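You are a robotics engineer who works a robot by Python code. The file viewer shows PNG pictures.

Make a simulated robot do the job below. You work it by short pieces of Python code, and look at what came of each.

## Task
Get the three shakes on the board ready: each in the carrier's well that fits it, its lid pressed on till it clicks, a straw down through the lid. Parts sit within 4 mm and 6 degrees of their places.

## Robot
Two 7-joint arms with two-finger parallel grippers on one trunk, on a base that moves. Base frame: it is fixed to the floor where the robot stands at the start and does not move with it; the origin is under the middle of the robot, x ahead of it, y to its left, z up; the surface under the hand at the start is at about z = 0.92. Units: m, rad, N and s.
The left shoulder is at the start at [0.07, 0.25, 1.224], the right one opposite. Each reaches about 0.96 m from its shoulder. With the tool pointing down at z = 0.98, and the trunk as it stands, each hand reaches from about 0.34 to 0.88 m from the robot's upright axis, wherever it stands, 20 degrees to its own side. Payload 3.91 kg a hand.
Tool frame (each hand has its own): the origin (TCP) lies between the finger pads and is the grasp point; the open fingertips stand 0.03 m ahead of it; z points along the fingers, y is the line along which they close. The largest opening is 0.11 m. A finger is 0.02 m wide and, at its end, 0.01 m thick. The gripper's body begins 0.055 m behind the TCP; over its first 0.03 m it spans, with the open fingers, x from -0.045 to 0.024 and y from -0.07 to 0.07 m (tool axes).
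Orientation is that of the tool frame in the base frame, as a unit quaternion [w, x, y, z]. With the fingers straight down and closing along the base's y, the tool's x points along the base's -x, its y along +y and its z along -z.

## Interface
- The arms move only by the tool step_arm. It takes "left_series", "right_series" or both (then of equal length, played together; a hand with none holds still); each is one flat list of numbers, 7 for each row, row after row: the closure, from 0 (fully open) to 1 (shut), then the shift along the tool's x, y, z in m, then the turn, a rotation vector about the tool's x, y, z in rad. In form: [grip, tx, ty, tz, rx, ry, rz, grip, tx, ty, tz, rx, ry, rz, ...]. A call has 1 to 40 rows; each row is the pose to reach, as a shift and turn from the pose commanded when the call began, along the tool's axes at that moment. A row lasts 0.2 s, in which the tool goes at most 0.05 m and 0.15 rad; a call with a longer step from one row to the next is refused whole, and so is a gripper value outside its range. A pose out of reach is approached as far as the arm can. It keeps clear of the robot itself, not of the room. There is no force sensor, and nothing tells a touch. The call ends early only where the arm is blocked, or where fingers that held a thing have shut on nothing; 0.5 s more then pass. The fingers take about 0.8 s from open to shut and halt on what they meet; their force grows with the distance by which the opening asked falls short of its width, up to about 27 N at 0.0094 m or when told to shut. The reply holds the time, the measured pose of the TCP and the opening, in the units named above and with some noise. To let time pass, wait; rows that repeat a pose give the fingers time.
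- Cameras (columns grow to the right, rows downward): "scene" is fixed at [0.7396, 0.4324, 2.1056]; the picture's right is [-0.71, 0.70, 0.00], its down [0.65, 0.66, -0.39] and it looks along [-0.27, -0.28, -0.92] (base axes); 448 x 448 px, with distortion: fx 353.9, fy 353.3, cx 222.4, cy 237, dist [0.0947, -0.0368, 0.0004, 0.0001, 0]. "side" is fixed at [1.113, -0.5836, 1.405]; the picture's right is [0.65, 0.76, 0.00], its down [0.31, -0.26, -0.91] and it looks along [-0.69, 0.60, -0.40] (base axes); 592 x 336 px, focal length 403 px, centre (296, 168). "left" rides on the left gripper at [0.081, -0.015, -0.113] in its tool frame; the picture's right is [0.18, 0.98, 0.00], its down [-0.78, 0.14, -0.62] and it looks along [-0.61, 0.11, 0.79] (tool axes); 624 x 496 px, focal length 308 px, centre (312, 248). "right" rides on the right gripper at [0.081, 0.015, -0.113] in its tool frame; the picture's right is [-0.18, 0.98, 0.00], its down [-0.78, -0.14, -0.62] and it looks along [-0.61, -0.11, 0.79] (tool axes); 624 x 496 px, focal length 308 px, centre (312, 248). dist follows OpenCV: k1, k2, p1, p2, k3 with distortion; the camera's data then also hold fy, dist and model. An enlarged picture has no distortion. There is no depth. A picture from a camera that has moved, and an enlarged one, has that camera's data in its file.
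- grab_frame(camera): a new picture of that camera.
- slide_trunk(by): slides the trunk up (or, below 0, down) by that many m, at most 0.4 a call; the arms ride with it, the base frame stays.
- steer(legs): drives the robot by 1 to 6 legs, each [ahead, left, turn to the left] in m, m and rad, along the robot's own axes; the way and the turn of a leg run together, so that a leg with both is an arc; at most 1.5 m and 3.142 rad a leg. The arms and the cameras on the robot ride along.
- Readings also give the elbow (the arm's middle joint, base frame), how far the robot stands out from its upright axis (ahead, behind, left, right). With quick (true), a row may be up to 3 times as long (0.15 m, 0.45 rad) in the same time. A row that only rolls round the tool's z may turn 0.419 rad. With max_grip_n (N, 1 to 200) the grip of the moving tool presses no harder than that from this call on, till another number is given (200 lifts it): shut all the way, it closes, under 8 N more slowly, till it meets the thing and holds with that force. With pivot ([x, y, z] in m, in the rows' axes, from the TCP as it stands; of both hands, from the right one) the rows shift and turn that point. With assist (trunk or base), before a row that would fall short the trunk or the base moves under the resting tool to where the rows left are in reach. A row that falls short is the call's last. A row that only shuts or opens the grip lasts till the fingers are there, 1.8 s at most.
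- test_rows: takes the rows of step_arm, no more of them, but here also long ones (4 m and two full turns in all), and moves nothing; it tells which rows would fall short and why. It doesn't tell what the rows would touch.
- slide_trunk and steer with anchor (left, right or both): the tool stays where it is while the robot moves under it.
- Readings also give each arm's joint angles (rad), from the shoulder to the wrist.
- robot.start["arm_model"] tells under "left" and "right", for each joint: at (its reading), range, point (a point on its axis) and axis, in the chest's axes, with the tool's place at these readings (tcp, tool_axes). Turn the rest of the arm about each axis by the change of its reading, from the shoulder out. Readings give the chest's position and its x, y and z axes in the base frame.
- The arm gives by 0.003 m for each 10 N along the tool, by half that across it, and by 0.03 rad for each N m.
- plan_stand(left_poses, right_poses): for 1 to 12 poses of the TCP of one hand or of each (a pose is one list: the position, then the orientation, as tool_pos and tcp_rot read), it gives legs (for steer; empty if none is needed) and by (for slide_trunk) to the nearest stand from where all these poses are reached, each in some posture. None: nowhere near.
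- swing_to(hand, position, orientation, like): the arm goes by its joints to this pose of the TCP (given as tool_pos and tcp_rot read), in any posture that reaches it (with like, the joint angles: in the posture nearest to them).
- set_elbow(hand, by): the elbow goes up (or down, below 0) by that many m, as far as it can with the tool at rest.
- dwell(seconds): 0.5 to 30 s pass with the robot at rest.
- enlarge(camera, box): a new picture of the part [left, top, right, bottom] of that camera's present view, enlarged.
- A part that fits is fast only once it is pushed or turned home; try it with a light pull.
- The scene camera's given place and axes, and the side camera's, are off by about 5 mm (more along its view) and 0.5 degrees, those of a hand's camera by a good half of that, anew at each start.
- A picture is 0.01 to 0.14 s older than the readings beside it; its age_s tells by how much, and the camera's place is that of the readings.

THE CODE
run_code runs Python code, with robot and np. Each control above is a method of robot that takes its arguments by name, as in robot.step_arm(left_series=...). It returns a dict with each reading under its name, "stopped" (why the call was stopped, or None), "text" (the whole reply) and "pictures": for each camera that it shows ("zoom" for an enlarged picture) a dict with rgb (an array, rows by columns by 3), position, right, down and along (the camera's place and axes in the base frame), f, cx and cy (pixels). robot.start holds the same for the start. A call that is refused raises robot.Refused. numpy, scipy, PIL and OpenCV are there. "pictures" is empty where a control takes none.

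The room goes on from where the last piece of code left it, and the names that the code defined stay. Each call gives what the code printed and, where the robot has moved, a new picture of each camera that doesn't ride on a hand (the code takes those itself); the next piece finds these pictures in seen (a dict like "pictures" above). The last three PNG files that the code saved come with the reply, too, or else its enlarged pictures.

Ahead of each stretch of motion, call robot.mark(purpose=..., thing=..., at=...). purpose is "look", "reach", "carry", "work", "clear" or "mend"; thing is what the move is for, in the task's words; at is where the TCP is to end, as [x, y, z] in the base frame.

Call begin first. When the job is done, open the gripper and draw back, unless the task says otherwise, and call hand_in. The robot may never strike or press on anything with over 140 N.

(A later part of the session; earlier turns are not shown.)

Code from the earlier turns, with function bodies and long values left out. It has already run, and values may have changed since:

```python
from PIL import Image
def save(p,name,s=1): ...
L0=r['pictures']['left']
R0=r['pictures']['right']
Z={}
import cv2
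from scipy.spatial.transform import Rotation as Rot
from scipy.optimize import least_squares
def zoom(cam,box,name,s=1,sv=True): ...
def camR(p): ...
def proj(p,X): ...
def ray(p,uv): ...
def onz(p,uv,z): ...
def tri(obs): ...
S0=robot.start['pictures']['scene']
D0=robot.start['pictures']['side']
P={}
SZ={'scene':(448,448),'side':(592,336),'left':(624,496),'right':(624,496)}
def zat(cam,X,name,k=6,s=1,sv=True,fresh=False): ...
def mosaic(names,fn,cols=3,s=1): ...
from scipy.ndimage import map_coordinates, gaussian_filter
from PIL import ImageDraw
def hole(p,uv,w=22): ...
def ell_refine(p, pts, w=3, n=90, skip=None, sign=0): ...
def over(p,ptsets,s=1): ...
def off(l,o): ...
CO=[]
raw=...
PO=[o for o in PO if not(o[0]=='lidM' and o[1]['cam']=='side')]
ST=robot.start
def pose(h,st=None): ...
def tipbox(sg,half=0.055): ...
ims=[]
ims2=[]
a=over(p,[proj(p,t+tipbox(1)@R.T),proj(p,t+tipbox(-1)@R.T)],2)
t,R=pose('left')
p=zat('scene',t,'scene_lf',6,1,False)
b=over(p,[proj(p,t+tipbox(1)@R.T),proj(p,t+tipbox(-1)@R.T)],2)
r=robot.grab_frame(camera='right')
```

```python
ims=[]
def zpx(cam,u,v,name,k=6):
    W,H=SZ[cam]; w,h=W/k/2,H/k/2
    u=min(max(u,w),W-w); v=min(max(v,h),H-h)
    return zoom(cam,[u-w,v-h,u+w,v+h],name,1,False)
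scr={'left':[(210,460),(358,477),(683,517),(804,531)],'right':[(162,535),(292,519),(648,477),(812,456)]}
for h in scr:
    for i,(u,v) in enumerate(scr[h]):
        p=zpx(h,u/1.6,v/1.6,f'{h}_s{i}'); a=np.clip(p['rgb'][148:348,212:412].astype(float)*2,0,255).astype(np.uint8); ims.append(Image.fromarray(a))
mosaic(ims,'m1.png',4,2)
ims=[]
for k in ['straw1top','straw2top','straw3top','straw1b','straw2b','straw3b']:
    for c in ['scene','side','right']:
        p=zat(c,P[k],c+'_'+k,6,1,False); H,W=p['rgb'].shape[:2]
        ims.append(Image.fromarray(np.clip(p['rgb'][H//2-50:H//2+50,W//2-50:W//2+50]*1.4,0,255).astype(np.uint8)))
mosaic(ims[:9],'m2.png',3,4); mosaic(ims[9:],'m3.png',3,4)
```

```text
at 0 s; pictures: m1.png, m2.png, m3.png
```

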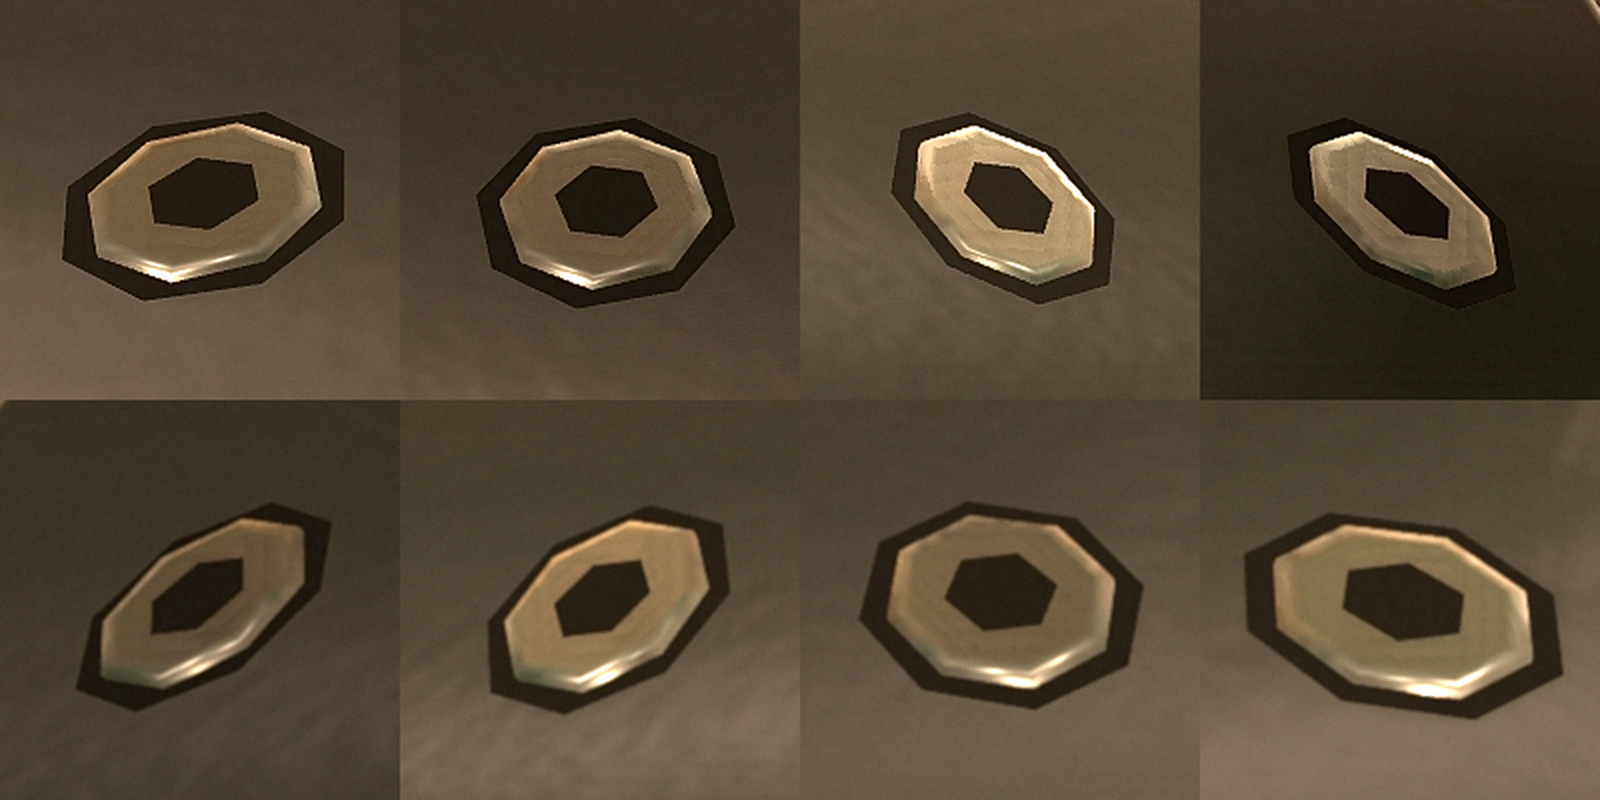

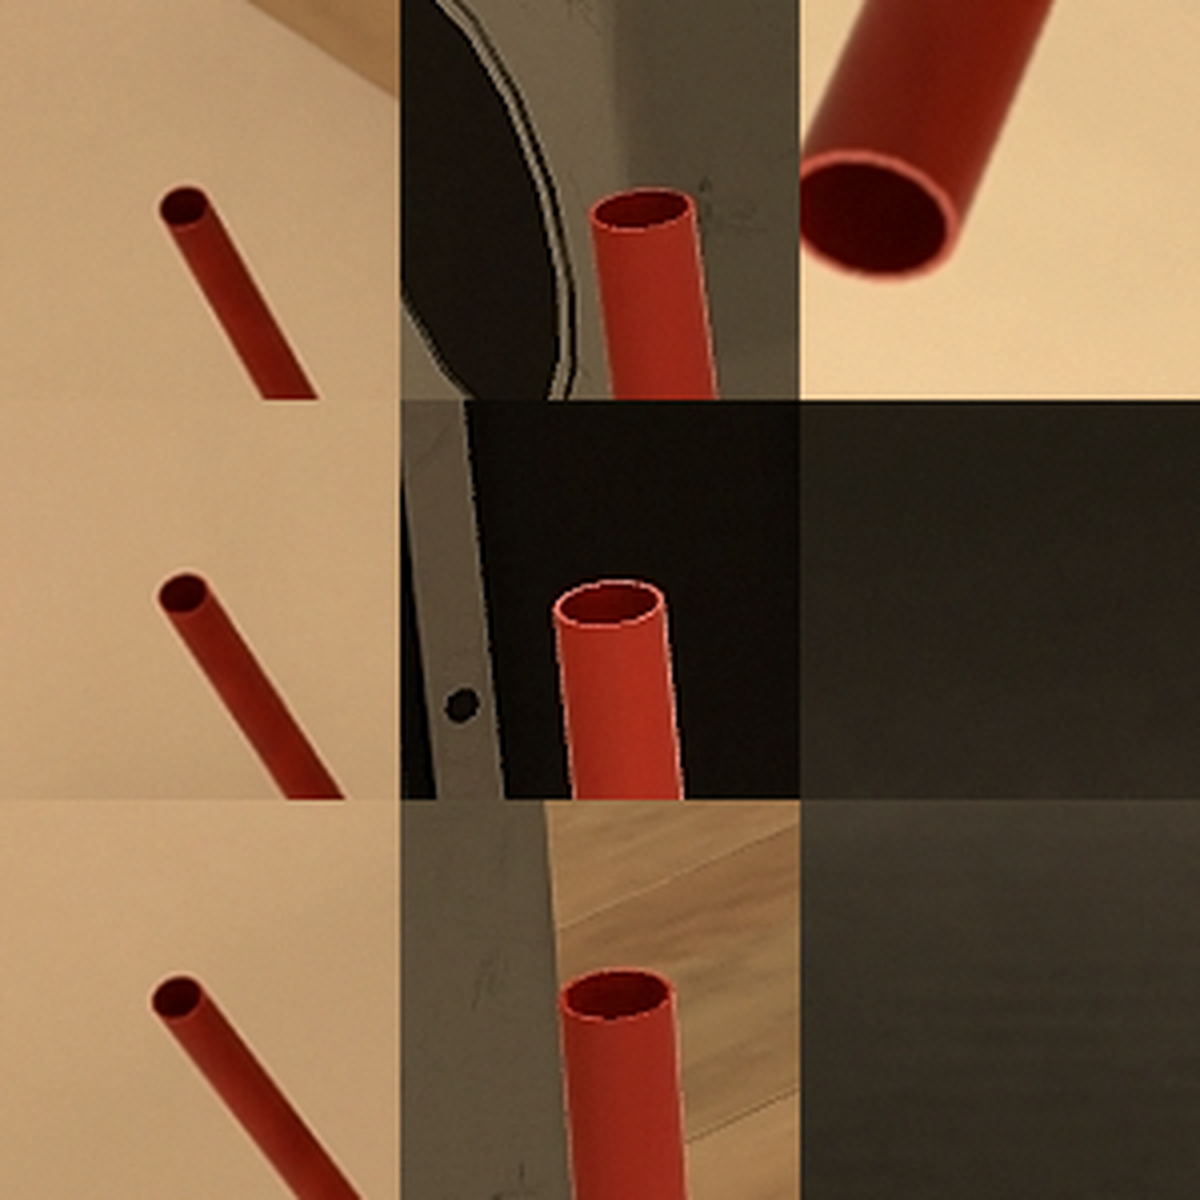

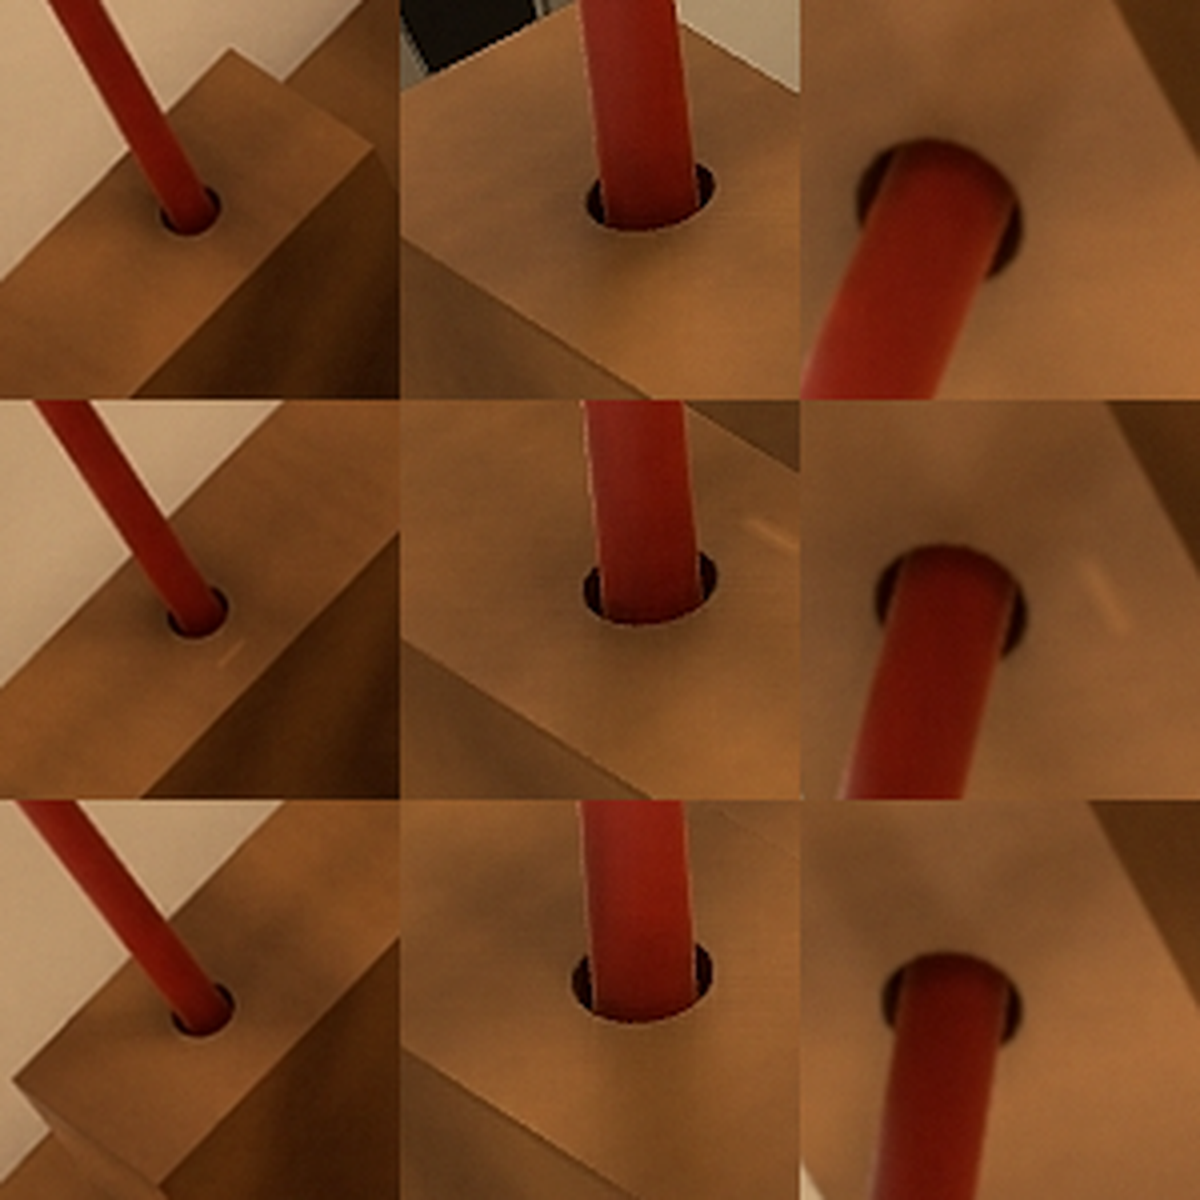

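```python
m={'straw1top':[(184,207),(642,210),(875,217)],'straw2top':[(183,594),(609,604),None],'straw3top':[(177,997),(617,994),None],
'straw1b':[(190,211),(651,195),(939,213)],'straw2b':[(198,613),(650,585),(951,607)],'straw3b':[(203,1010),(643,979),(952,1007)]}
for k,l in m.items():
    for c,uv in zip(['scene','side','right'],l):
        if uv is None: continue
        p=Z[c+'_'+k]; H,W=p['rgb'].shape[:2]
        PO.append((k,p,np.array([W//2-50+(uv[0]%400)/4,H//2-50+(uv[1]%400)/4])))
TO=[] # (hand,state,feature,pic,uv,sigma)
ST0=robot.start
for h,l in {'left':[(204,193),(606,202),(1008,198),(1407,203)],'right':[(198,596),(603,598),(1001,592),(1403,601)]}.items():
    for i,uv in enumerate(l): TO.append((h,ST0,('screw',i),Z[f'{h}_s{i}'],np.array([212+(uv[0]%400)/2,148+(uv[1]%400)/2]),1.0))
for h,sg,sx,uv in [('left',-1,1,(510,57)),('left',-1,-1,(519,325)),('left',1,1,(1225,68)),('left',1,-1,(1121,300)),('right',-1,1,(373,721)),('right',-1,-1,(482,966)),('right',1,1,(1153,709)),('right',1,-1,(1140,985))]:
    TO.append((h,ST0,('corner',sg,sx),Z[f'{h}_f{sg}'],np.array([uv[0]%811.2,uv[1]%644.8])/1.3,2.0))
for h,sg,sx,uv in [('left',1,1,(1293,363)),('left',1,-1,(1362,371)),('left',-1,-1,(482,377)),('right',1,1,(1334,875)),('right',1,-1,(1383,890)),('right',-1,-1,(514,899))]:
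    TO.append((h,ST0,('corner',sg,sx),Z[f'side_{h}_f{sg}'],np.array([uv[0]%888,uv[1]%504])/1.5,1.5))
TO+= [('right',ST0,('fscrew',1,-1),Z['scene_rf'],np.array([578,499])/2,1.2),('right',ST0,('fscrew',1,1),Z['scene_rf'],np.array([615,473])/2,1.2),
('left',ST0,('fscrew',-1,1),Z['side_left_f-1'],np.array([432.5,33])/1.5,1.2),('left',ST0,('fscrew',-1,-1),Z['side_left_f-1'],np.array([474,35])/1.5,1.2),
('right',ST0,('bscrew',2),Z['scene_rf'],np.array([374,387])/2,1.5),('right',ST0,('bscrew',3),Z['scene_rf'],np.array([432,438])/2,1.5),
('left',ST0,('bscrew',2),Z['scene_lf'],np.array([1361-896,550])/2,1.5),('left',ST0,('bscrew',3),Z['scene_lf'],np.array([1445-896,633])/2,1.5)]
G0=np.array([0.0235,-0.06,0.025,0.05, 0.01,0.0008,0.03, 0.006,0.016,-0.048]); GS=np.array([.002,.004,.01,.01,.0006,.0004,.0004,.002,.002,.004])
def feat(f,g,w):
    if f[0] in('screw','bscrew'):
        y=[-g[3],-g[2],g[2],g[3]][f[1]]; return np.array([g[0]*(1 if f[0]=='screw' else -1),y,g[1]])
    if f[0]=='corner': return np.array([f[2]*g[4],f[1]*(w/2+g[5]),g[6]])
    if f[0]=='fscrew': return np.array([f[2]*g[7],f[1]*(w/2+g[8]),g[9]])
CAMS=['scene','side','left','right']; CC={c:np.zeros(6) for c in CAMS}
def cor(p,cc=None):
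    x=(cc or CC)[p['cam']]; R=camR(p); q=dict(p); R2=Rot.from_rotvec(x[3:]).as_matrix()@R
    q['position']=p['position']+R.T@x[:3]; q['right'],q['down'],q['along']=R2; return q
def rays(p,UV):
    UV=np.atleast_2d(UV); d=np.c_[(UV[:,0]-p['cx'])/p['f'],(UV[:,1]-p['cy'])/p['f'],np.ones(len(UV))]@camR(p); return d/np.linalg.norm(d,axis=1)[:,None]
TT=np.linspace(0,2*np.pi,360,endpoint=False)
def circ(c,r,n=None,t=TT):
    if n is None: e1,e2=np.array([1.,0,0]),np.array([0,1.,0])
    else:
        n=np.array(n)/np.linalg.norm(n); e1=np.cross(n,[0.1,1,0.03]); e1/=np.linalg.norm(e1); e2=np.cross(n,e1)
    return np.array(c)+r*(np.cos(t)[:,None]*e1+np.sin(t)[:,None]*e2)
def circres(p,c,r,UV,bead=0,n=None):
    X=circ(c,r,n); q=proj(p,X); i=np.argmin(((UV[:,None]-q[None])**2).sum(2),1)
    tn=q[(i+1)%360]-q[i-1]; N=np.c_[tn[:,1],-tn[:,0]]; N/=np.linalg.norm(N,axis=1)[:,None]; N*=np.sign(((q[i]-q.mean(0))*N).sum(1))[:,None]
    d=((UV-q[i])*N).sum(1)
    if bead:
        r1=rays(p,q[i]); r2=rays(p,q[i]+N); r3=rays(p,q[i]+tn); nn=np.cross(r1,r3); nn/=np.linalg.norm(nn,axis=1)[:,None]
        d=d-bead/(np.abs((nn*r2).sum(1))*np.linalg.norm(X[i]-p['position'],axis=1))
    return d
C={k:np.r_[P[k],r] for k,r in [('brown',.048),('yellow',.043),('well1',.046),('well2',.039),('well3',.043)]}
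BEAD={'brown':0.0015,'yellow':0.0015}
G=G0.copy()
def bundle(verbose=True):
    global G,CC
    pk=sorted(set(o[0] for o in PO)); ck=sorted(set(o[0] for o in CO))
    x0=np.concatenate([CC[c] for c in CAMS]+[G]+[P[k] for k in pk]+[C[k] for k in ck])
    def un(x):
        cc={c:x[6*i:6*i+6] for i,c in enumerate(CAMS)}; g=x[24:34]; o=34
        pp={k:x[o+3*i:o+3*i+3] for i,k in enumerate(pk)}; o+=3*len(pk)
        return cc,g,pp,{k:x[o+4*i:o+4*i+4] for i,k in enumerate(ck)}
    def res(x,parts=False):
        cc,g,pp,ci=un(x); r=[];nm=[]
        for c in CAMS:
            s=1 if c in('scene','side') else 0.6
            r.append(cc[c]/(s*np.array([.004,.004,.008,.006,.006,.006]))); nm.append(c)
        r.append((g-G0)/GS); nm.append('g')
        for k,p,uv in PO: r.append((proj(cor(p,cc),pp[k])[0]-uv)/(0.5 if p['cam'] in('scene','side') else 1.5)); nm.append((k,p['cam']))
        for k,p,UV in CO: r.append(circres(cor(p,cc),ci[k][:3],ci[k][3],UV,BEAD.get(k,0))/(3 if p['cam'] in('scene','side') else 7)); nm.append((k,p['cam']))
        for h,st,f,p,uv,s in TO:
            t,R=pose(h,st); r.append((proj(cor(p,cc),t+R@feat(f,g,st[h+'_gripper_width']))[0]-uv)/s); nm.append((h,f,p['cam']))
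        for grp in (['straw1b','straw2b','straw3b'],['straw1top','straw2top','straw3top'],['lidS','lidM','lidL']):
            z=np.array([pp[k][2] for k in grp]); r.append((z-z.mean())/0.0003); nm.append(grp[0]+'z')
        z=np.array([ci[k][2] for k in['well1','well2','well3']]); r.append((z-z.mean())/0.0003); nm.append('wellz')
        return (r,nm) if parts else np.concatenate(r)
    s=least_squares(res,x0,x_scale=0.001,diff_step=None,loss='soft_l1',f_scale=2,max_nfev=15)
    CC,G,pp,ci=un(s.x); P.update(pp); C.update(ci)
    sd=un(np.sqrt(np.diag(np.linalg.inv(s.jac.T@s.jac))))
    if verbose:
        for c in CAMS: print(c,CC[c]*1000,sd[0][c]*1000)
        print('G',G)
        for k in pk: print(k,P[k],sd[2][k]*1000)
        for k in ck: print(k,C[k],sd[3][k]*1000)
        for r,n in zip(*res(s.x,True)):
            if np.sqrt(np.mean(r**2))>1.2: print('  res',n,r if len(r)<11 else np.sqrt(np.mean(r**2)))
import time; t0=time.time(); bundle(); print(time.time()-t0)
```

```text
scene [-0.6268  0.6342  0.8067  0.3083  0.4486 -2.0615] [1.5488 1.3841 1.3547 1.4337 1.4769 1.0574]
side [-1.5171  0.314  -0.4065  0.017   1.3822  0.2621] [1.0571 1.472  1.1523 1.5887 1.2015 1.2846]
left [-2.1278  0.954  -2.1312 -0.1827 -1.2432 -0.5758] [0.2361 0.4418 0.7762 1.9354 1.4309 1.1062]
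right [ 1.8019 -1.2954  3.9481  0.3733 -0.6179  0.0861] [0.1805 0.4381 0.7595 1.9156 1.1562 0.8849]
G [ 0.0223 -0.0634  0.0268  0.0488  0.0101  0.002   0.0304  0.0059  0.0157 -0.0485]
lidL [ 0.4864 -0.0151  0.9608] [0.5658 0.4552 0.9467]
lidM [ 0.5222 -0.2325  0.9613] [0.598  0.4728 0.9754]
lidS [ 0.5044 -0.1239  0.9617] [0.5556 0.435  0.9846]
straw1b [ 0.542  -0.3438  0.9879] [0.6422 0.5933 0.9832]
straw1top [ 0.5427 -0.343   1.1431] [0.6698 0.6071 0.8525]
straw2b [ 0.6018 -0.3343  0.9879] [0.6589 0.5459 0.9712]
straw2top [ 0.6031 -0.3324  1.143 ] [0.7623 0.7278 0.9069]
straw3b [ 0.6615 -0.3246  0.9878] [0.6884 0.5321 0.9723]
straw3top [ 0.6615 -0.3225  1.1425] [0.9043 0.762  0.937 ]
brown [0.7572 0.0413 1.0587 0.0488] [0.5235 0.4836 0.7761 0.1534]
well1 [0.5703 0.4816 0.9785 0.0442] [0.6805 0.7501 0.9163 0.1507]
well2 [0.5347 0.5893 0.9769 0.0374] [0.7792 0.9381 0.9892 0.1582]
well3 [0.5007 0.6893 0.9786 0.041 ] [0.8987 1.1348 1.0707 0.1789]
yellow [0.6299 0.2337 1.035  0.043 ] [0.5011 0.4509 0.7688 0.1476]
  res ('lidM', 'right') [1.946  0.4191]
  res ('lidS', 'scene') [ 0.2144 -1.9892]
  res ('lidS', 'side') [ 0.1615 -2.9855]
  res ('lidS', 'right') [2.0151 0.113 ]
  res ('lidL', 'scene') [1.6156 1.2857]
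  res ('lidL', 'right') [ 2.0301 -1.4603]
  res ('straw1top', 'scene') [ 5.7341 -3.2741]
  res ('straw1top', 'right') [7.4509 2.6128]
  res ('straw2top', 'scene') [4.0202 1.0169]
  res ('straw2top', 'side') [10.2058 -0.9239]
  res ('straw3top', 'scene') [ 6.8187 -0.0563]
  res ('straw3top', 'side') [ 8.3793 -0.6346]
  res ('straw1b', 'scene') [ 2.8178 -4.6417]
  res ('straw1b', 'side') [-3.7756  0.0129]
  res ('straw1b', 'right') [ 2.4325 -0.0689]
  res ('straw2b', 'scene') [ 0.1872 -4.9557]
  res ('straw2b', 'side') [-2.4179  1.0684]
  res ('straw2b', 'right') [2.3379 1.1671]
  res ('straw3b', 'scene') [-1.5674 -3.9804]
  res ('straw3b', 'side') [-0.2204  2.259 ]
  res ('straw3b', 'right') [2.6287 1.5192]
  res ('brown', 'left') 2.5039857130008585
  res ('yellow', 'left') 1.2970906479228432
  res ('left', ('screw', 0), 'left') [-4.0006 -8.9822]
  res ('left', ('screw', 1), 'left') [ -1.6435 -10.3611]
  res ('left', ('screw', 2), 'left') [ -0.8559 -11.9689]
  res ('left', ('screw', 3), 'left') [ -0.4333 -12.3052]
  res ('right', ('screw', 2), 'right') [-0.1207 -3.2169]
  res ('right', ('screw', 3), 'right') [ 0.776  -4.0863]
  res ('left', ('corner', -1, -1), 'left') [1.7782 1.6932]
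  res ('left', ('corner', 1, 1), 'left') [ 1.4068 -1.547 ]
  res ('right', ('corner', -1, 1), 'right') [-4.4253  2.4197]
  res ('right', ('corner', -1, -1), 'right') [-2.7031  2.3643]
  res ('right', ('corner', 1, 1), 'right') [-4.024   1.1266]
  res ('right', ('corner', 1, -1), 'right') [-3.5274  5.0962]
  res ('left', ('corner', 1, 1), 'side') [-1.3217  1.957 ]
  res ('left', ('corner', 1, -1), 'side') [-0.8538  2.0172]
  res ('left', ('corner', -1, -1), 'side') [-2.8659  3.4467]
  res ('right', ('corner', 1, 1), 'side') [-2.8367  4.8893]
  res ('right', ('corner', 1, -1), 'side') [-2.0378  5.9877]
  res ('right', ('corner', -1, -1), 'side') [-6.5387  7.9995]
  res ('left', ('fscrew', -1, 1), 'side') [-2.6798  2.8486]
  res ('left', ('fscrew', -1, -1), 'side') [-1.4726  3.1134]
  res ('right', ('bscrew', 2), 'scene') [3.777 1.204]
  res ('right', ('bscrew', 3), 'scene') [4.8473 2.8425]
  res ('left', ('bscrew', 3), 'scene') [2.0877 1.231 ]
  res wellz [ 1.6133 -3.5709  1.9576]
11.51346230506897
at 0 s; pictures: none, as the robot has not moved
```

```python
class Sol: pass
def gn(f,x0,it=7,k=2.0,**kw):
    x=np.array(x0,float)
    for i in range(it):
        r=f(x); J=np.empty((len(r),len(x)))
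        for j in range(len(x)):
            d=x.copy(); d[j]+=2e-6; J[:,j]=(f(d)-r)/2e-6
        dx=np.zeros(len(x)); w=np.ones(len(r))
        for _ in range(6):
            dx=np.linalg.lstsq(J*w[:,None],-r*w,rcond=None)[0]; w=(1+((r+J@dx)/k)**2)**-0.25
        x=x+dx
        if np.abs(dx).max()<2e-5: break
    s=Sol(); s.x=x; s.jac=J*w[:,None]; s.fun=f(x); return s
least_squares_sp=least_squares
least_squares=lambda f,x0,**kw: gn(f,x0)
t0=time.time(); bundle(); print(time.time()-t0)
```

```text
scene [ 0.9423 -1.7513  5.279   3.0324  4.121  -7.2705] [1.0603 0.9268 0.9187 0.8944 1.0435 0.6526]
side [-3.7491  0.4059 -2.6075  2.9116 -0.0771  3.7104] [0.4828 1.0454 0.6094 1.2126 0.5829 0.7233]
left [-1.74    0.9785  1.7075 -2.335  -1.2223  1.3253] [0.1269 0.3407 0.4757 1.4864 0.8638 0.5133]
right [ 1.3317 -1.0949  7.4166 -0.0475  0.294   1.4517] [0.1081 0.3328 0.4666 1.4556 0.6984 0.4917]
G [ 0.0234 -0.0637  0.0251  0.0458  0.0097  0.0007  0.03    0.0055  0.0166 -0.0488]
lidL [ 0.4882 -0.0178  0.9591] [0.4248 0.2829 0.5458]
lidM [ 0.5235 -0.2347  0.9592] [0.423  0.2704 0.5442]
lidS [ 0.5059 -0.1262  0.959 ] [0.4196 0.2664 0.5423]
straw1b [ 0.5437 -0.3457  0.9857] [0.4108 0.2799 0.5404]
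straw1top [ 0.5435 -0.3454  1.141 ] [0.3098 0.2706 0.4815]
straw2b [ 0.6028 -0.336   0.9858] [0.4124 0.2851 0.5446]
straw2top [ 0.6029 -0.3359  1.1412] [0.3572 0.2901 0.5085]
straw3b [ 0.6621 -0.3264  0.9858] [0.4118 0.2954 0.5537]
straw3top [ 0.662  -0.3261  1.1413] [0.3473 0.301  0.5224]
brown [0.7588 0.0371 1.059  0.0485] [0.3631 0.3159 0.5272 0.1232]
well1 [0.5725 0.4793 0.9775 0.0439] [0.4944 0.4953 0.6438 0.1309]
well2 [0.5371 0.5858 0.9772 0.0369] [0.5424 0.622  0.6917 0.1385]
well3 [0.5034 0.6862 0.9768 0.0403] [0.6113 0.765  0.7437 0.1531]
yellow [0.6318 0.2308 1.0345 0.0429] [0.3945 0.2874 0.5239 0.1307]
  res ('right', ('corner', 1, -1), 'right') [0.358  1.8168]
8.466111183166504
at 0 s; pictures: none, as the robot has not moved
```

```python
S0['cam']='scene';D0['cam']='side';L0['cam']='left';R0['cam']='right'
def fitc(obs,c0,r0,bead=0,fix={}):
    x0=np.r_[c0,r0]
    def f(x): return np.concatenate([circres(cor(p),x[:3],x[3],np.array(uv,float),bead) for p,uv in obs]+[[(x[i]-v)*1e5 for i,v in fix.items()]])
    s=gn(f,x0,10); return s.x,np.sqrt(np.mean(s.fun**2))
# lid lower lips and top edges from the side
for k,lo,hi in [('lidM',[(319,350),(345,405),(420,457),(500,480),(620,483),(740,457),(840,396),(892,310)],[(324,322),(360,378),(440,423),(610,437),(740,411),(830,360),(886,275)]),
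 ('lidS',[(380,335),(402,382),(480,429),(600,447),(730,424),(805,375),(834,322)],[(385,310),(410,353),(480,390),(600,406),(730,384),(800,342),(829,295)]),
 ('lidL',[(338,325),(368,380),(460,432),(600,452),(740,433),(835,385),(870,325)],[(343,298),(375,350),(460,395),(600,414),(740,396),(830,352),(866,302)])]:
    for e in(lo,hi): print(k,fitc([(Z['side_'+k],np.array(e)/2)],P[k],0.045,0,{0:P[k][0],1:P[k][1]}))
# well floors
for k,e,o in [('well1',[(1045,675),(1065,628),(1112,609),(1162,630),(1183,682),(1163,731),(1113,751),(1068,730)],[896,448]),('well2',[(162,1110),(180,1072),(210,1063),(250,1080),(267,1122),(250,1163),(212,1179)],[0,896]),('well3',[(625,1051),(655,1046),(698,1069),(716,1115),(697,1165),(652,1186)],[448,896])]:
    print(k,'floor',fitc([(Z['scene_'+k],off(e,o))],C[k][:3]-[0,0,.05],0.03,0,{0:C[k][0],1:C[k][1]}))
zat('scene',[0.73,-0.19,0.95],'scene_pink',6,2); zat('side',[0.725,-0.195,0.955],'side_pink',4.5,2); zat('side',[0.7588,0.037,0.99],'side_brownall',3.5,2)
for uv in [(155,308),(1063,905)]: print(onz(cor(S0),np.array(uv)/2.5,0.92))
for uv in [(301,428),(180,548),(416,719),(526,580)]: print('board',onz(cor(S0),np.array(uv)/2.5,0.93))
```

```text
lidM (array([ 0.5235, -0.2347,  0.9526,  0.047 ]), np.float64(0.6864938346008183))
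lidM (array([ 0.5235, -0.2347,  0.9604,  0.0462]), np.float64(0.6536001887675525))
lidS (array([ 0.5059, -0.1262,  0.9527,  0.0411]), np.float64(0.7794144462581627))
lidS (array([ 0.5059, -0.1262,  0.9602,  0.0403]), np.float64(0.4539861955335559))
lidL (array([ 0.4882, -0.0178,  0.9528,  0.0525]), np.float64(0.9050501053916167))
lidL (array([ 0.4882, -0.0178,  0.9602,  0.0516]), np.float64(0.9156279782727381))
well1 floor (array([0.5725, 0.4793, 0.9287, 0.0353]), np.float64(0.9096974119256275))
well2 floor (array([0.5371, 0.5858, 0.9334, 0.027 ]), np.float64(1.2018357181309989))
well3 floor (array([0.5034, 0.6862, 0.9307, 0.0314]), np.float64(1.9651705926919785))
[ 0.5027 -0.7443  0.92  ]
[0.2485 0.8062 0.92  ]
board [ 0.4819 -0.3946  0.93  ]
board [ 0.7334 -0.3556  0.93  ]
board [0.662  0.0764 0.93  ]
board [0.4146 0.034  0.93  ]
at 0 s; pictures: scene_pink.png, side_pink.png, side_brownall.png
```

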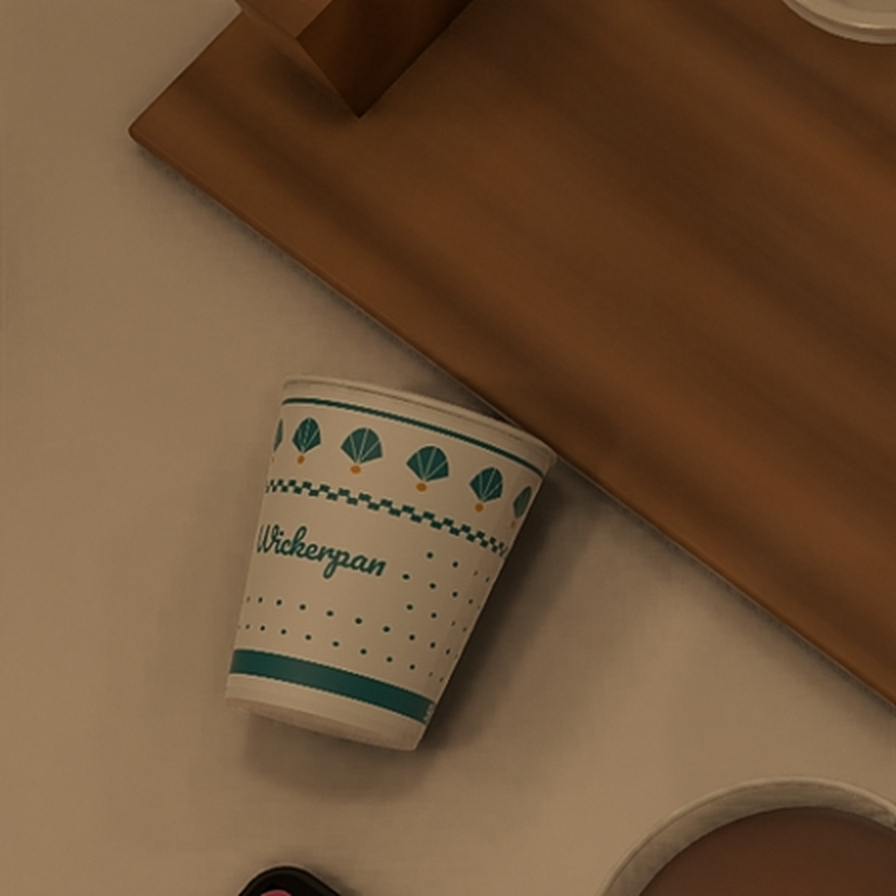

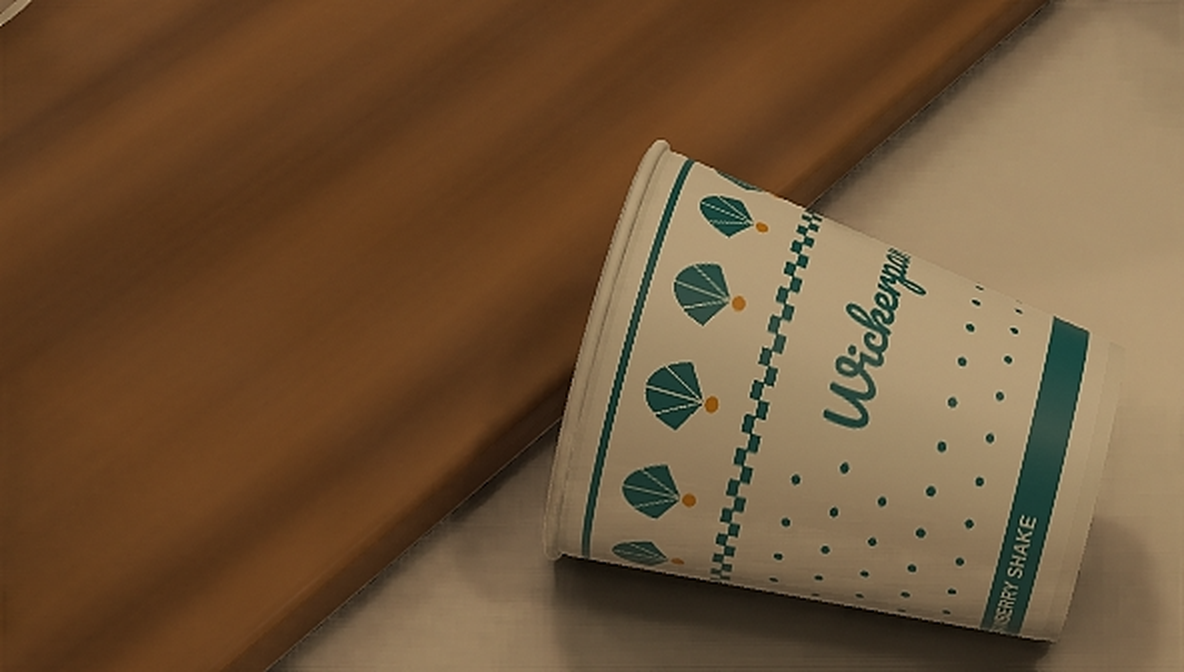

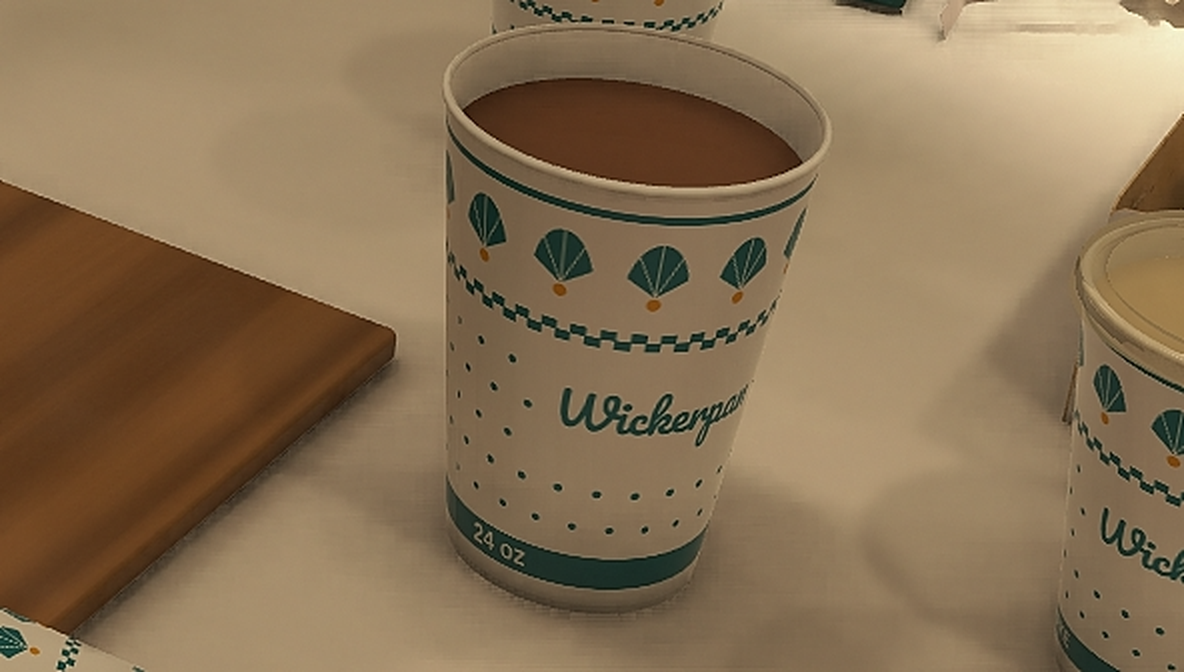

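```python
def axis(az,el): return np.array([np.cos(el)*np.cos(az),np.cos(el)*np.sin(az),np.sin(el)])
def hullres(p,X,UV):
    q=proj(p,X); from scipy.spatial import ConvexHull
    e=ConvexHull(q).equations; return (UV@e[:,:2].T+e[:,2]).max(1)
T72=np.linspace(0,2*np.pi,120,endpoint=False)
def cuppts(c,n,rt,rb,H): return np.vstack([circ(c,rt,n,T72),circ(c-n*H,rb,n,T72)])
def beadpts(c,n,r,b=0.0015): return np.vstack([circ(c+n*b*np.sin(a),r+b*np.cos(a),n,T72) for a in np.linspace(-np.pi/2,np.pi/2,7)])
body={'scene_pink':[(276,430),(262,500),(243,610),(227,690),(226,708),(260,727),(320,744),(380,751),(414,749),(436,705),(480,612),(520,526),(543,478)],
'side_pink':[(690,159),(760,189),(820,213),(900,249),(1055,317),(1088,332),(1117,400),(1098,500),(1072,595),(1056,638),(1020,636),(900,615),(750,589),(600,562)]}
bead={'scene_pink':[(283,384),(300,375),(360,380),(430,394),(500,418),(556,453)],'side_pink':[(662,140),(645,156),(610,235),(578,340),(555,440),(545,530),(552,557)]}
def f(x):
    n=axis(x[3],x[4]); r=[]
    for k,v in body.items(): r.append(hullres(cor(Z[k]),cuppts(x[:3],n,x[5],x[6],x[7]),np.array(v)/2))
    for k,v in bead.items(): r.append(hullres(cor(Z[k]),beadpts(x[:3],n,x[8]),np.array(v)/2))
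    return np.concatenate(r)
s=gn(f,[0.72,-0.22,0.957,np.radians(208),0.12,0.037,0.026,0.09,0.037],15); print(s.x,np.degrees(s.x[3:5]),s.fun.std())
PK=s.x.copy(); n=axis(*PK[3:5]); print(cuppts(PK[:3],n,*PK[5:8])[120:,2].min(),beadpts(PK[:3],n,PK[8])[:,2].min())
print('brown bottom',fitc([(Z['side_brownall'],np.array([(448,525),(462,558),(510,595),(590,613),(660,603),(692,575)])/2)],[*C['brown'][:2],0.92],0.035,0,{0:C['brown'][0],1:C['brown'][1]}))
print('board corner',tri([(cor(Z['side_brownall']),(394/2,330/2)),(cor(L0),(271/1.6,163/1.6))]))
p=cor(Z['scene_pink']); print([onz(p,np.array(uv)/2,0.931) for uv in [(129,131),(500,410),(890,698),(360,116)]], onz(p,(298/2,37/2),0.9858))
for uv in [(212,703),(251,733),(172,829),(128,797)]: print('phone',onz(cor(S0),np.array(uv)/2.5,0.928))
print('box',tri([(cor(S0),(376/2.5,878/2.5)),(cor(L0),(391/1.6,365/1.6))]))
print('tanstraw',tri([(cor(S0),(246/2.5,866/2.5)),(cor(D0),(534,165))]))
```

```text
[ 0.7222 -0.2067  0.9574  3.6989  0.1227  0.0396  0.0265  0.1025  0.0602] [211.9335   7.0322] 5.152251673457545
0.9186152661420899 0.896177291986651
brown bottom (array([0.7588, 0.0371, 0.9186, 0.0343]), np.float64(0.3951400238885873))
board corner (array([0.6651, 0.0773, 0.9293]), [0.3, 0.3])
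[array([ 0.7363, -0.3542,  0.931 ]), array([ 0.7123, -0.2013,  0.931 ]), array([ 0.6874, -0.0507,  0.931 ]), array([ 0.6835, -0.3085,  0.931 ])] [ 0.6833 -0.3075  0.9858]
phone [ 0.8401 -0.1356  0.928 ]
phone [ 0.8286 -0.0654  0.928 ]
phone [ 0.9726 -0.0357  0.928 ]
phone [ 0.9882 -0.1088  0.928 ]
box (array([0.8255, 0.2058, 0.9915]), [1.0, 1.0])
tanstraw (array([0.9   , 0.1302, 1.1319]), [0.4, 0.4])
at 0 s; pictures: none, as the robot has not moved
```

```python
def f(x):
    n=axis(x[3],x[4]); r=[]
    for k,v in body.items(): r.append(hullres(cor(Z[k]),cuppts(x[:3],n,x[5],x[6],x[7]),np.array(v)/2))
    for k,v in bead.items(): r.append(hullres(cor(Z[k]),np.vstack([beadpts(x[:3],n,x[5]),cuppts(x[:3],n,x[5],x[6],x[7])]),np.array(v)/2))
    return np.concatenate(r)
s=gn(f,[0.727,-0.203,0.957,np.radians(211),0.12,0.037,0.026,0.09],15); print(s.x,np.degrees(s.x[3:5]),s.fun.std())
PK=s.x.copy(); n=axis(*PK[3:5]); print(cuppts(PK[:3],n,*PK[5:8])[120:,2].min(),beadpts(PK[:3],n,PK[5])[:,2].min())
mosaic([over(Z[k],[proj(cor(Z[k]),cuppts(PK[:3],n,*PK[5:8]))],1.5) for k in body],'m1.png',2)
```

```text
[ 0.7314 -0.201   0.9557  3.7024  0.1127  0.038   0.0264  0.0917] [212.1305   6.4556] 1.222995891900634
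0.9191028149791637 0.9164412585108647
at 0 s; pictures: m1.png
```

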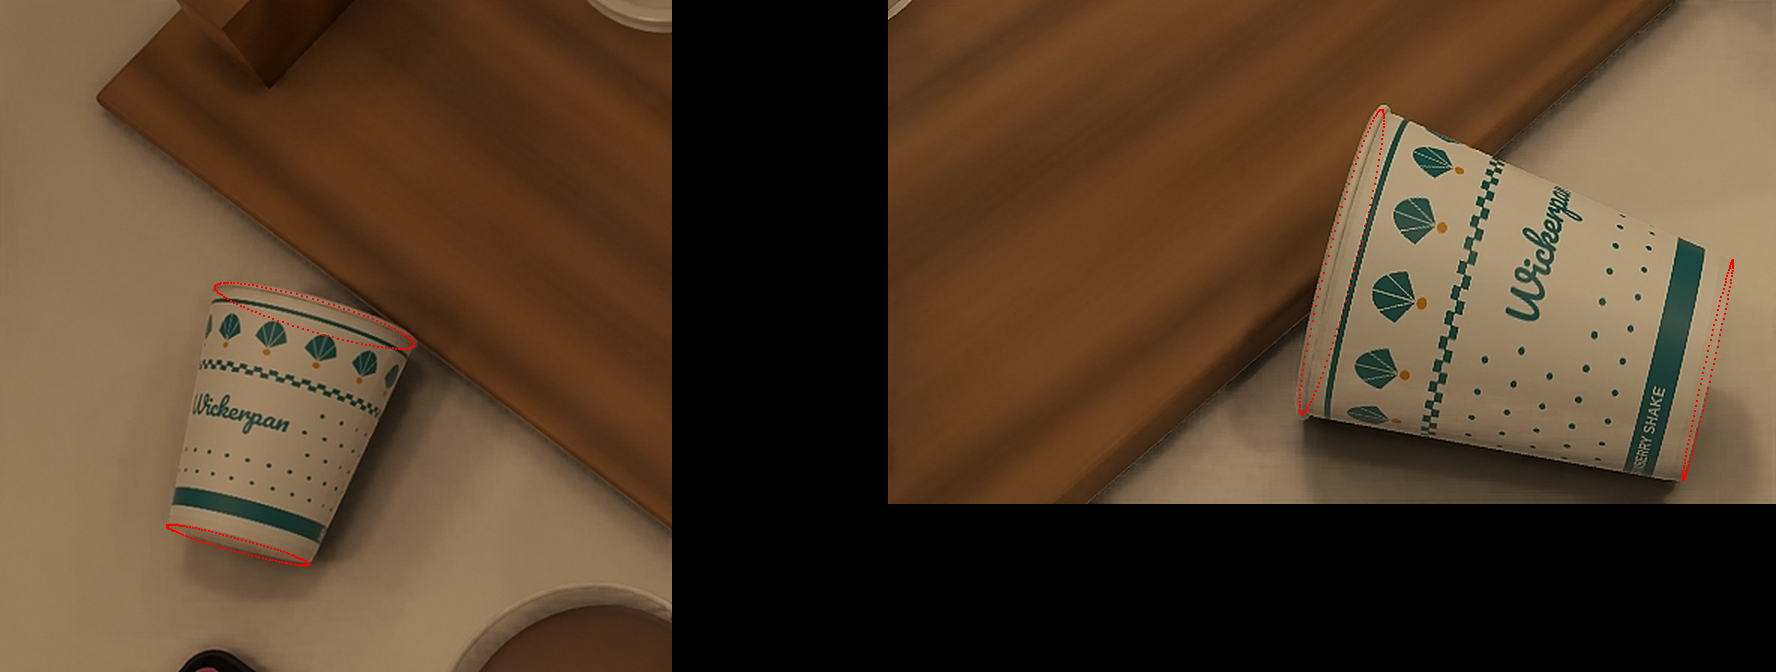

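```python
from scipy.spatial.transform import Slerp
from scipy.interpolate import PchipInterpolator
UP=np.array([0,0,1.])
def Rz(a): return Rot.from_rotvec([0,0,a]).as_matrix()
def down(yaw): return Rz(np.radians(yaw))@np.diag([-1.,1,-1])
def ori(az,e,psi):  # tool z at azimuth az, e degrees under the horizon, rolled psi about z
    return down(az)@Rot.from_rotvec([0,-np.radians(90-e),0]).as_matrix()@Rz(np.radians(psi))
def quat(R): q=Rot.from_matrix(R).as_quat(); return [float(q[3]),*map(float,q[:3])]
AM=robot.start['arm_model']
def fk(h,q):
    m=AM[h]; R=np.eye(3); t=np.zeros(3); pts=[]
    for i in range(7):
        p=np.array(m['point'][i]); a=np.array(m['axis'][i]); pts.append(R@p+t)
        Ri=Rot.from_rotvec(a/np.linalg.norm(a)*(q[i]-m['at'][i])).as_matrix(); t=R@(p-Ri@p)+t; R=R@Ri
    return R@np.array(m['tcp'])+t,R@np.array(m['tool_axes']).T,np.array(pts)
def ik(h,pos,R,q0,cp,cR):
    pos=cR.T@(pos-cp); R=cR.T@R; rg=np.array(AM[h]['range'])
    def f(q):
        t,Rt,_=fk(h,q); return np.r_[(t-pos)*3,Rot.from_matrix(Rt@R.T).as_rotvec(),0.01*(q-q0)]
    s=least_squares_sp(f,np.clip(q0,rg[:,0]+1e-3,rg[:,1]-1e-3),bounds=(rg[:,0],rg[:,1])); return s.x,np.linalg.norm(s.fun[:6]),cp+cR@fk(h,s.x)[2][3]
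npk=axis(*PK[3:5]); azp=np.degrees(PK[3])-180
Rpick=ori(azp,90-21.5,0); gpk=PK[:3]-0.023*npk; tpick=gpk-0.012*Rpick[:,2]
print(Rpick,tpick,Rpick.T@npk)
cp=np.array([0.006,0,1.2235]); cR=Rz(-0.5)
def sim(seq,q,cp=cp,cR=cR):
    for nm,p,R in seq:
        q,e,el=ik('left',np.array(p,float),R,q,cp,cR); print(nm,np.round(q,2),round(e,4),np.round(el,2))
    return q
q0=np.array(ST['left_joint angles'])
q1=sim([('pre',tpick-0.1*Rpick[:,2],Rpick),('pick',tpick,Rpick)],q0)
for sg in(-1,):
    q2=sim([('a',[.68,-.12,1.12],ori(32,66,sg*30)),('b',[.62,.05,1.2],ori(32,55,sg*80)),('c',[.57,.3,1.2],ori(32,40,sg*130)),('d',[.537,.586,1.1],ori(32,28,sg*180)),('e',[.53,.58,1.0],ori(32,28,sg*180))],q1)
q3=sim([('back',[.5,.45,1.15],ori(32,60,-120)),('yel',[.632,.231,1.03],down(100)),('w3',[.503,.686,1.04],down(108)),('br',[.759,.037,1.06],down(80)),('w1',[.5725,.479,1.07],down(108)),('lidL',[.488,-.018,.97],down(99)),('lidM',[.5235,-.235,.97],down(99)),('s3',[.662,-.326,1.13],down(70)),('s3u',[.662,-.326,1.22],down(70)),('mid',[.55,.1,1.3],down(90)),('w1',[.5725,.479,1.29],down(108)),('w3',[.503,.686,1.29],down(108))],q2)
for uv in [(175,190),(540,40),(560,105),(1120,395)]: print('floor',onz(cor(S0),np.array(uv)/2.5,0.0))
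```

```text
[[-0.7879 -0.5318  0.3104]
 [-0.4948  0.8468  0.1949]
 [-0.3665  0.     -0.9304]] [ 0.7471 -0.1911  0.9642] [ 0.8833  0.     -0.4688]
pre [ 1.61  0.36 -1.61  1.27 -1.87  1.7  -1.19] 0.0002 [0.58 0.11 1.24]
pick [ 1.49  0.38 -1.67  1.19 -1.95  1.55 -1.23] 0.0 [0.58 0.12 1.19]
a [ 1.67  0.59 -1.54  1.62 -1.85  1.85 -0.59] 0.0001 [0.58 0.21 1.26]
b [ 1.94  0.97 -1.63  2.1  -1.8   2.01  0.31] 0.0002 [0.53 0.36 1.31]
c [ 2.    1.73 -1.57  2.5  -2.2   1.99  0.64] 0.0001 [0.34 0.56 1.21]
d [ 2.07  2.57 -1.72  2.23 -2.54  1.09  0.75] 0.0005 [0.05 0.53 1.06]
e [ 1.86  2.57 -1.99  2.19 -2.86  0.82  1.16] 0.0087 [0.02 0.54 1.12]
back [ 1.58  2.31 -1.26  2.36 -1.82  1.56  0.04] 0.0003 [0.11 0.58 1.23]
yel [ 1.41  1.54 -1.43  2.   -1.58  1.57 -0.44] 0.0001 [0.4  0.52 1.22]
w3 [ 1.49  2.21 -1.55  1.5  -1.52  1.54 -1.47] 0.0002 [0.15 0.59 1.24]
br [ 1.59  0.95 -1.55  1.48 -1.56  1.62 -0.71] 0.0002 [0.55 0.34 1.23]
w1 [ 1.62  2.03 -1.5   1.88 -1.56  1.69 -0.9 ] 0.0001 [0.22 0.59 1.22]
lidL [ 1.38  0.95 -1.56  2.24 -1.74  1.53  0.37] 0.0003 [0.55 0.35 1.18]
lidM [ 1.42  0.4  -1.54  1.67 -1.71  1.55  0.35] 0.0001 [0.58 0.13 1.17]
s3 [ 1.65  0.12 -1.44  0.91 -1.59  1.73 -0.62] 0.0004 [0.55 0.02 1.26]
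s3u [ 1.77  0.06 -1.4   0.79 -1.55  1.84 -0.67] 0.0001 [0.53 0.01 1.31]
mid [ 2.14  1.14 -1.5   1.96 -1.09  2.01 -0.13] 0.0002 [0.49 0.43 1.33]
w1 [ 1.02  1.99 -0.59  1.66 -1.29  2.01 -0.92] 0.0006 [0.25 0.57 1.32]
w3 [ 1.12  2.16 -0.83  1.27 -1.43  1.99 -1.53] 0.0001 [0.18 0.57 1.33]
floor [ 0.0111 -1.983   0.    ]
floor [-1.2482 -1.6638  0.    ]
floor [-1.0889 -1.4089  0.    ]
floor [-1.3695  0.4698  0.    ]
at 0 s; pictures: none, as the robot has not moved
```

```python
cR=Rz(-0.48)
q1=sim([('pre',tpick-0.1*Rpick[:,2],Rpick),('pick',tpick,Rpick)],q0,cp,cR)
for az in(0,10,18):
    print(az)
    q2=sim([('a',[.73,-.15,1.10],ori(32,66,-20)),('b',[.72,.03,1.18],ori(26,55,-75)),('c',[.68,.3,1.18],ori(20,40,-135)),('d',[.537,.586,1.1],ori(az,28,-180)),('e',[.527,.584,1.003],ori(az,28,-180))],q1,cp,cR)
```

```text
pre [ 1.61  0.33 -1.62  1.25 -1.87  1.69 -1.21] 0.0002 [0.57 0.11 1.24]
pick [ 1.49  0.35 -1.67  1.17 -1.94  1.54 -1.25] 0.0 [0.57 0.12 1.19]
0
a [ 1.66  0.47 -1.59  1.38 -1.89  1.76 -0.89] 0.0001 [0.58 0.17 1.26]
b [ 1.71  0.9  -1.46  1.83 -2.04  1.9  -0.12] 0.0002 [0.55 0.34 1.26]
c [ 1.74  1.67 -1.49  2.23 -2.28  1.58  0.52] 0.0002 [0.35 0.55 1.22]
d [ 1.66  2.57 -1.66  2.04 -1.57  0.49 -0.1 ] 0.0018 [0.   0.55 1.19]
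e [ 1.68  2.57 -1.93  2.   -1.63  0.26 -0.18] 0.0001 [0.   0.55 1.18]
10
a [ 1.66  0.47 -1.59  1.38 -1.89  1.76 -0.89] 0.0001 [0.58 0.17 1.26]
b [ 1.71  0.9  -1.46  1.83 -2.04  1.9  -0.12] 0.0002 [0.55 0.34 1.26]
c [ 1.74  1.67 -1.49  2.23 -2.28  1.58  0.52] 0.0002 [0.35 0.55 1.22]
d [ 1.68  2.57 -1.67  2.11 -2.03  0.54  0.41] 0.001 [0.   0.55 1.19]
e [ 1.69  2.57 -1.95  2.07 -2.41  0.33  0.67] 0.0005 [0.   0.55 1.18]
18
a [ 1.66  0.47 -1.59  1.38 -1.89  1.76 -0.89] 0.0001 [0.58 0.17 1.26]
b [ 1.71  0.9  -1.46  1.83 -2.04  1.9  -0.12] 0.0002 [0.55 0.34 1.26]
c [ 1.74  1.67 -1.49  2.23 -2.28  1.58  0.52] 0.0002 [0.35 0.55 1.22]
d [ 1.85  2.57 -1.68  2.17 -2.26  0.76  0.58] 0.0006 [0.01 0.54 1.13]
e [ 1.74  2.57 -1.96  2.12 -2.67  0.49  0.96] 0.0005 [0.   0.55 1.16]
at 0 s; pictures: none, as the robot has not moved
```

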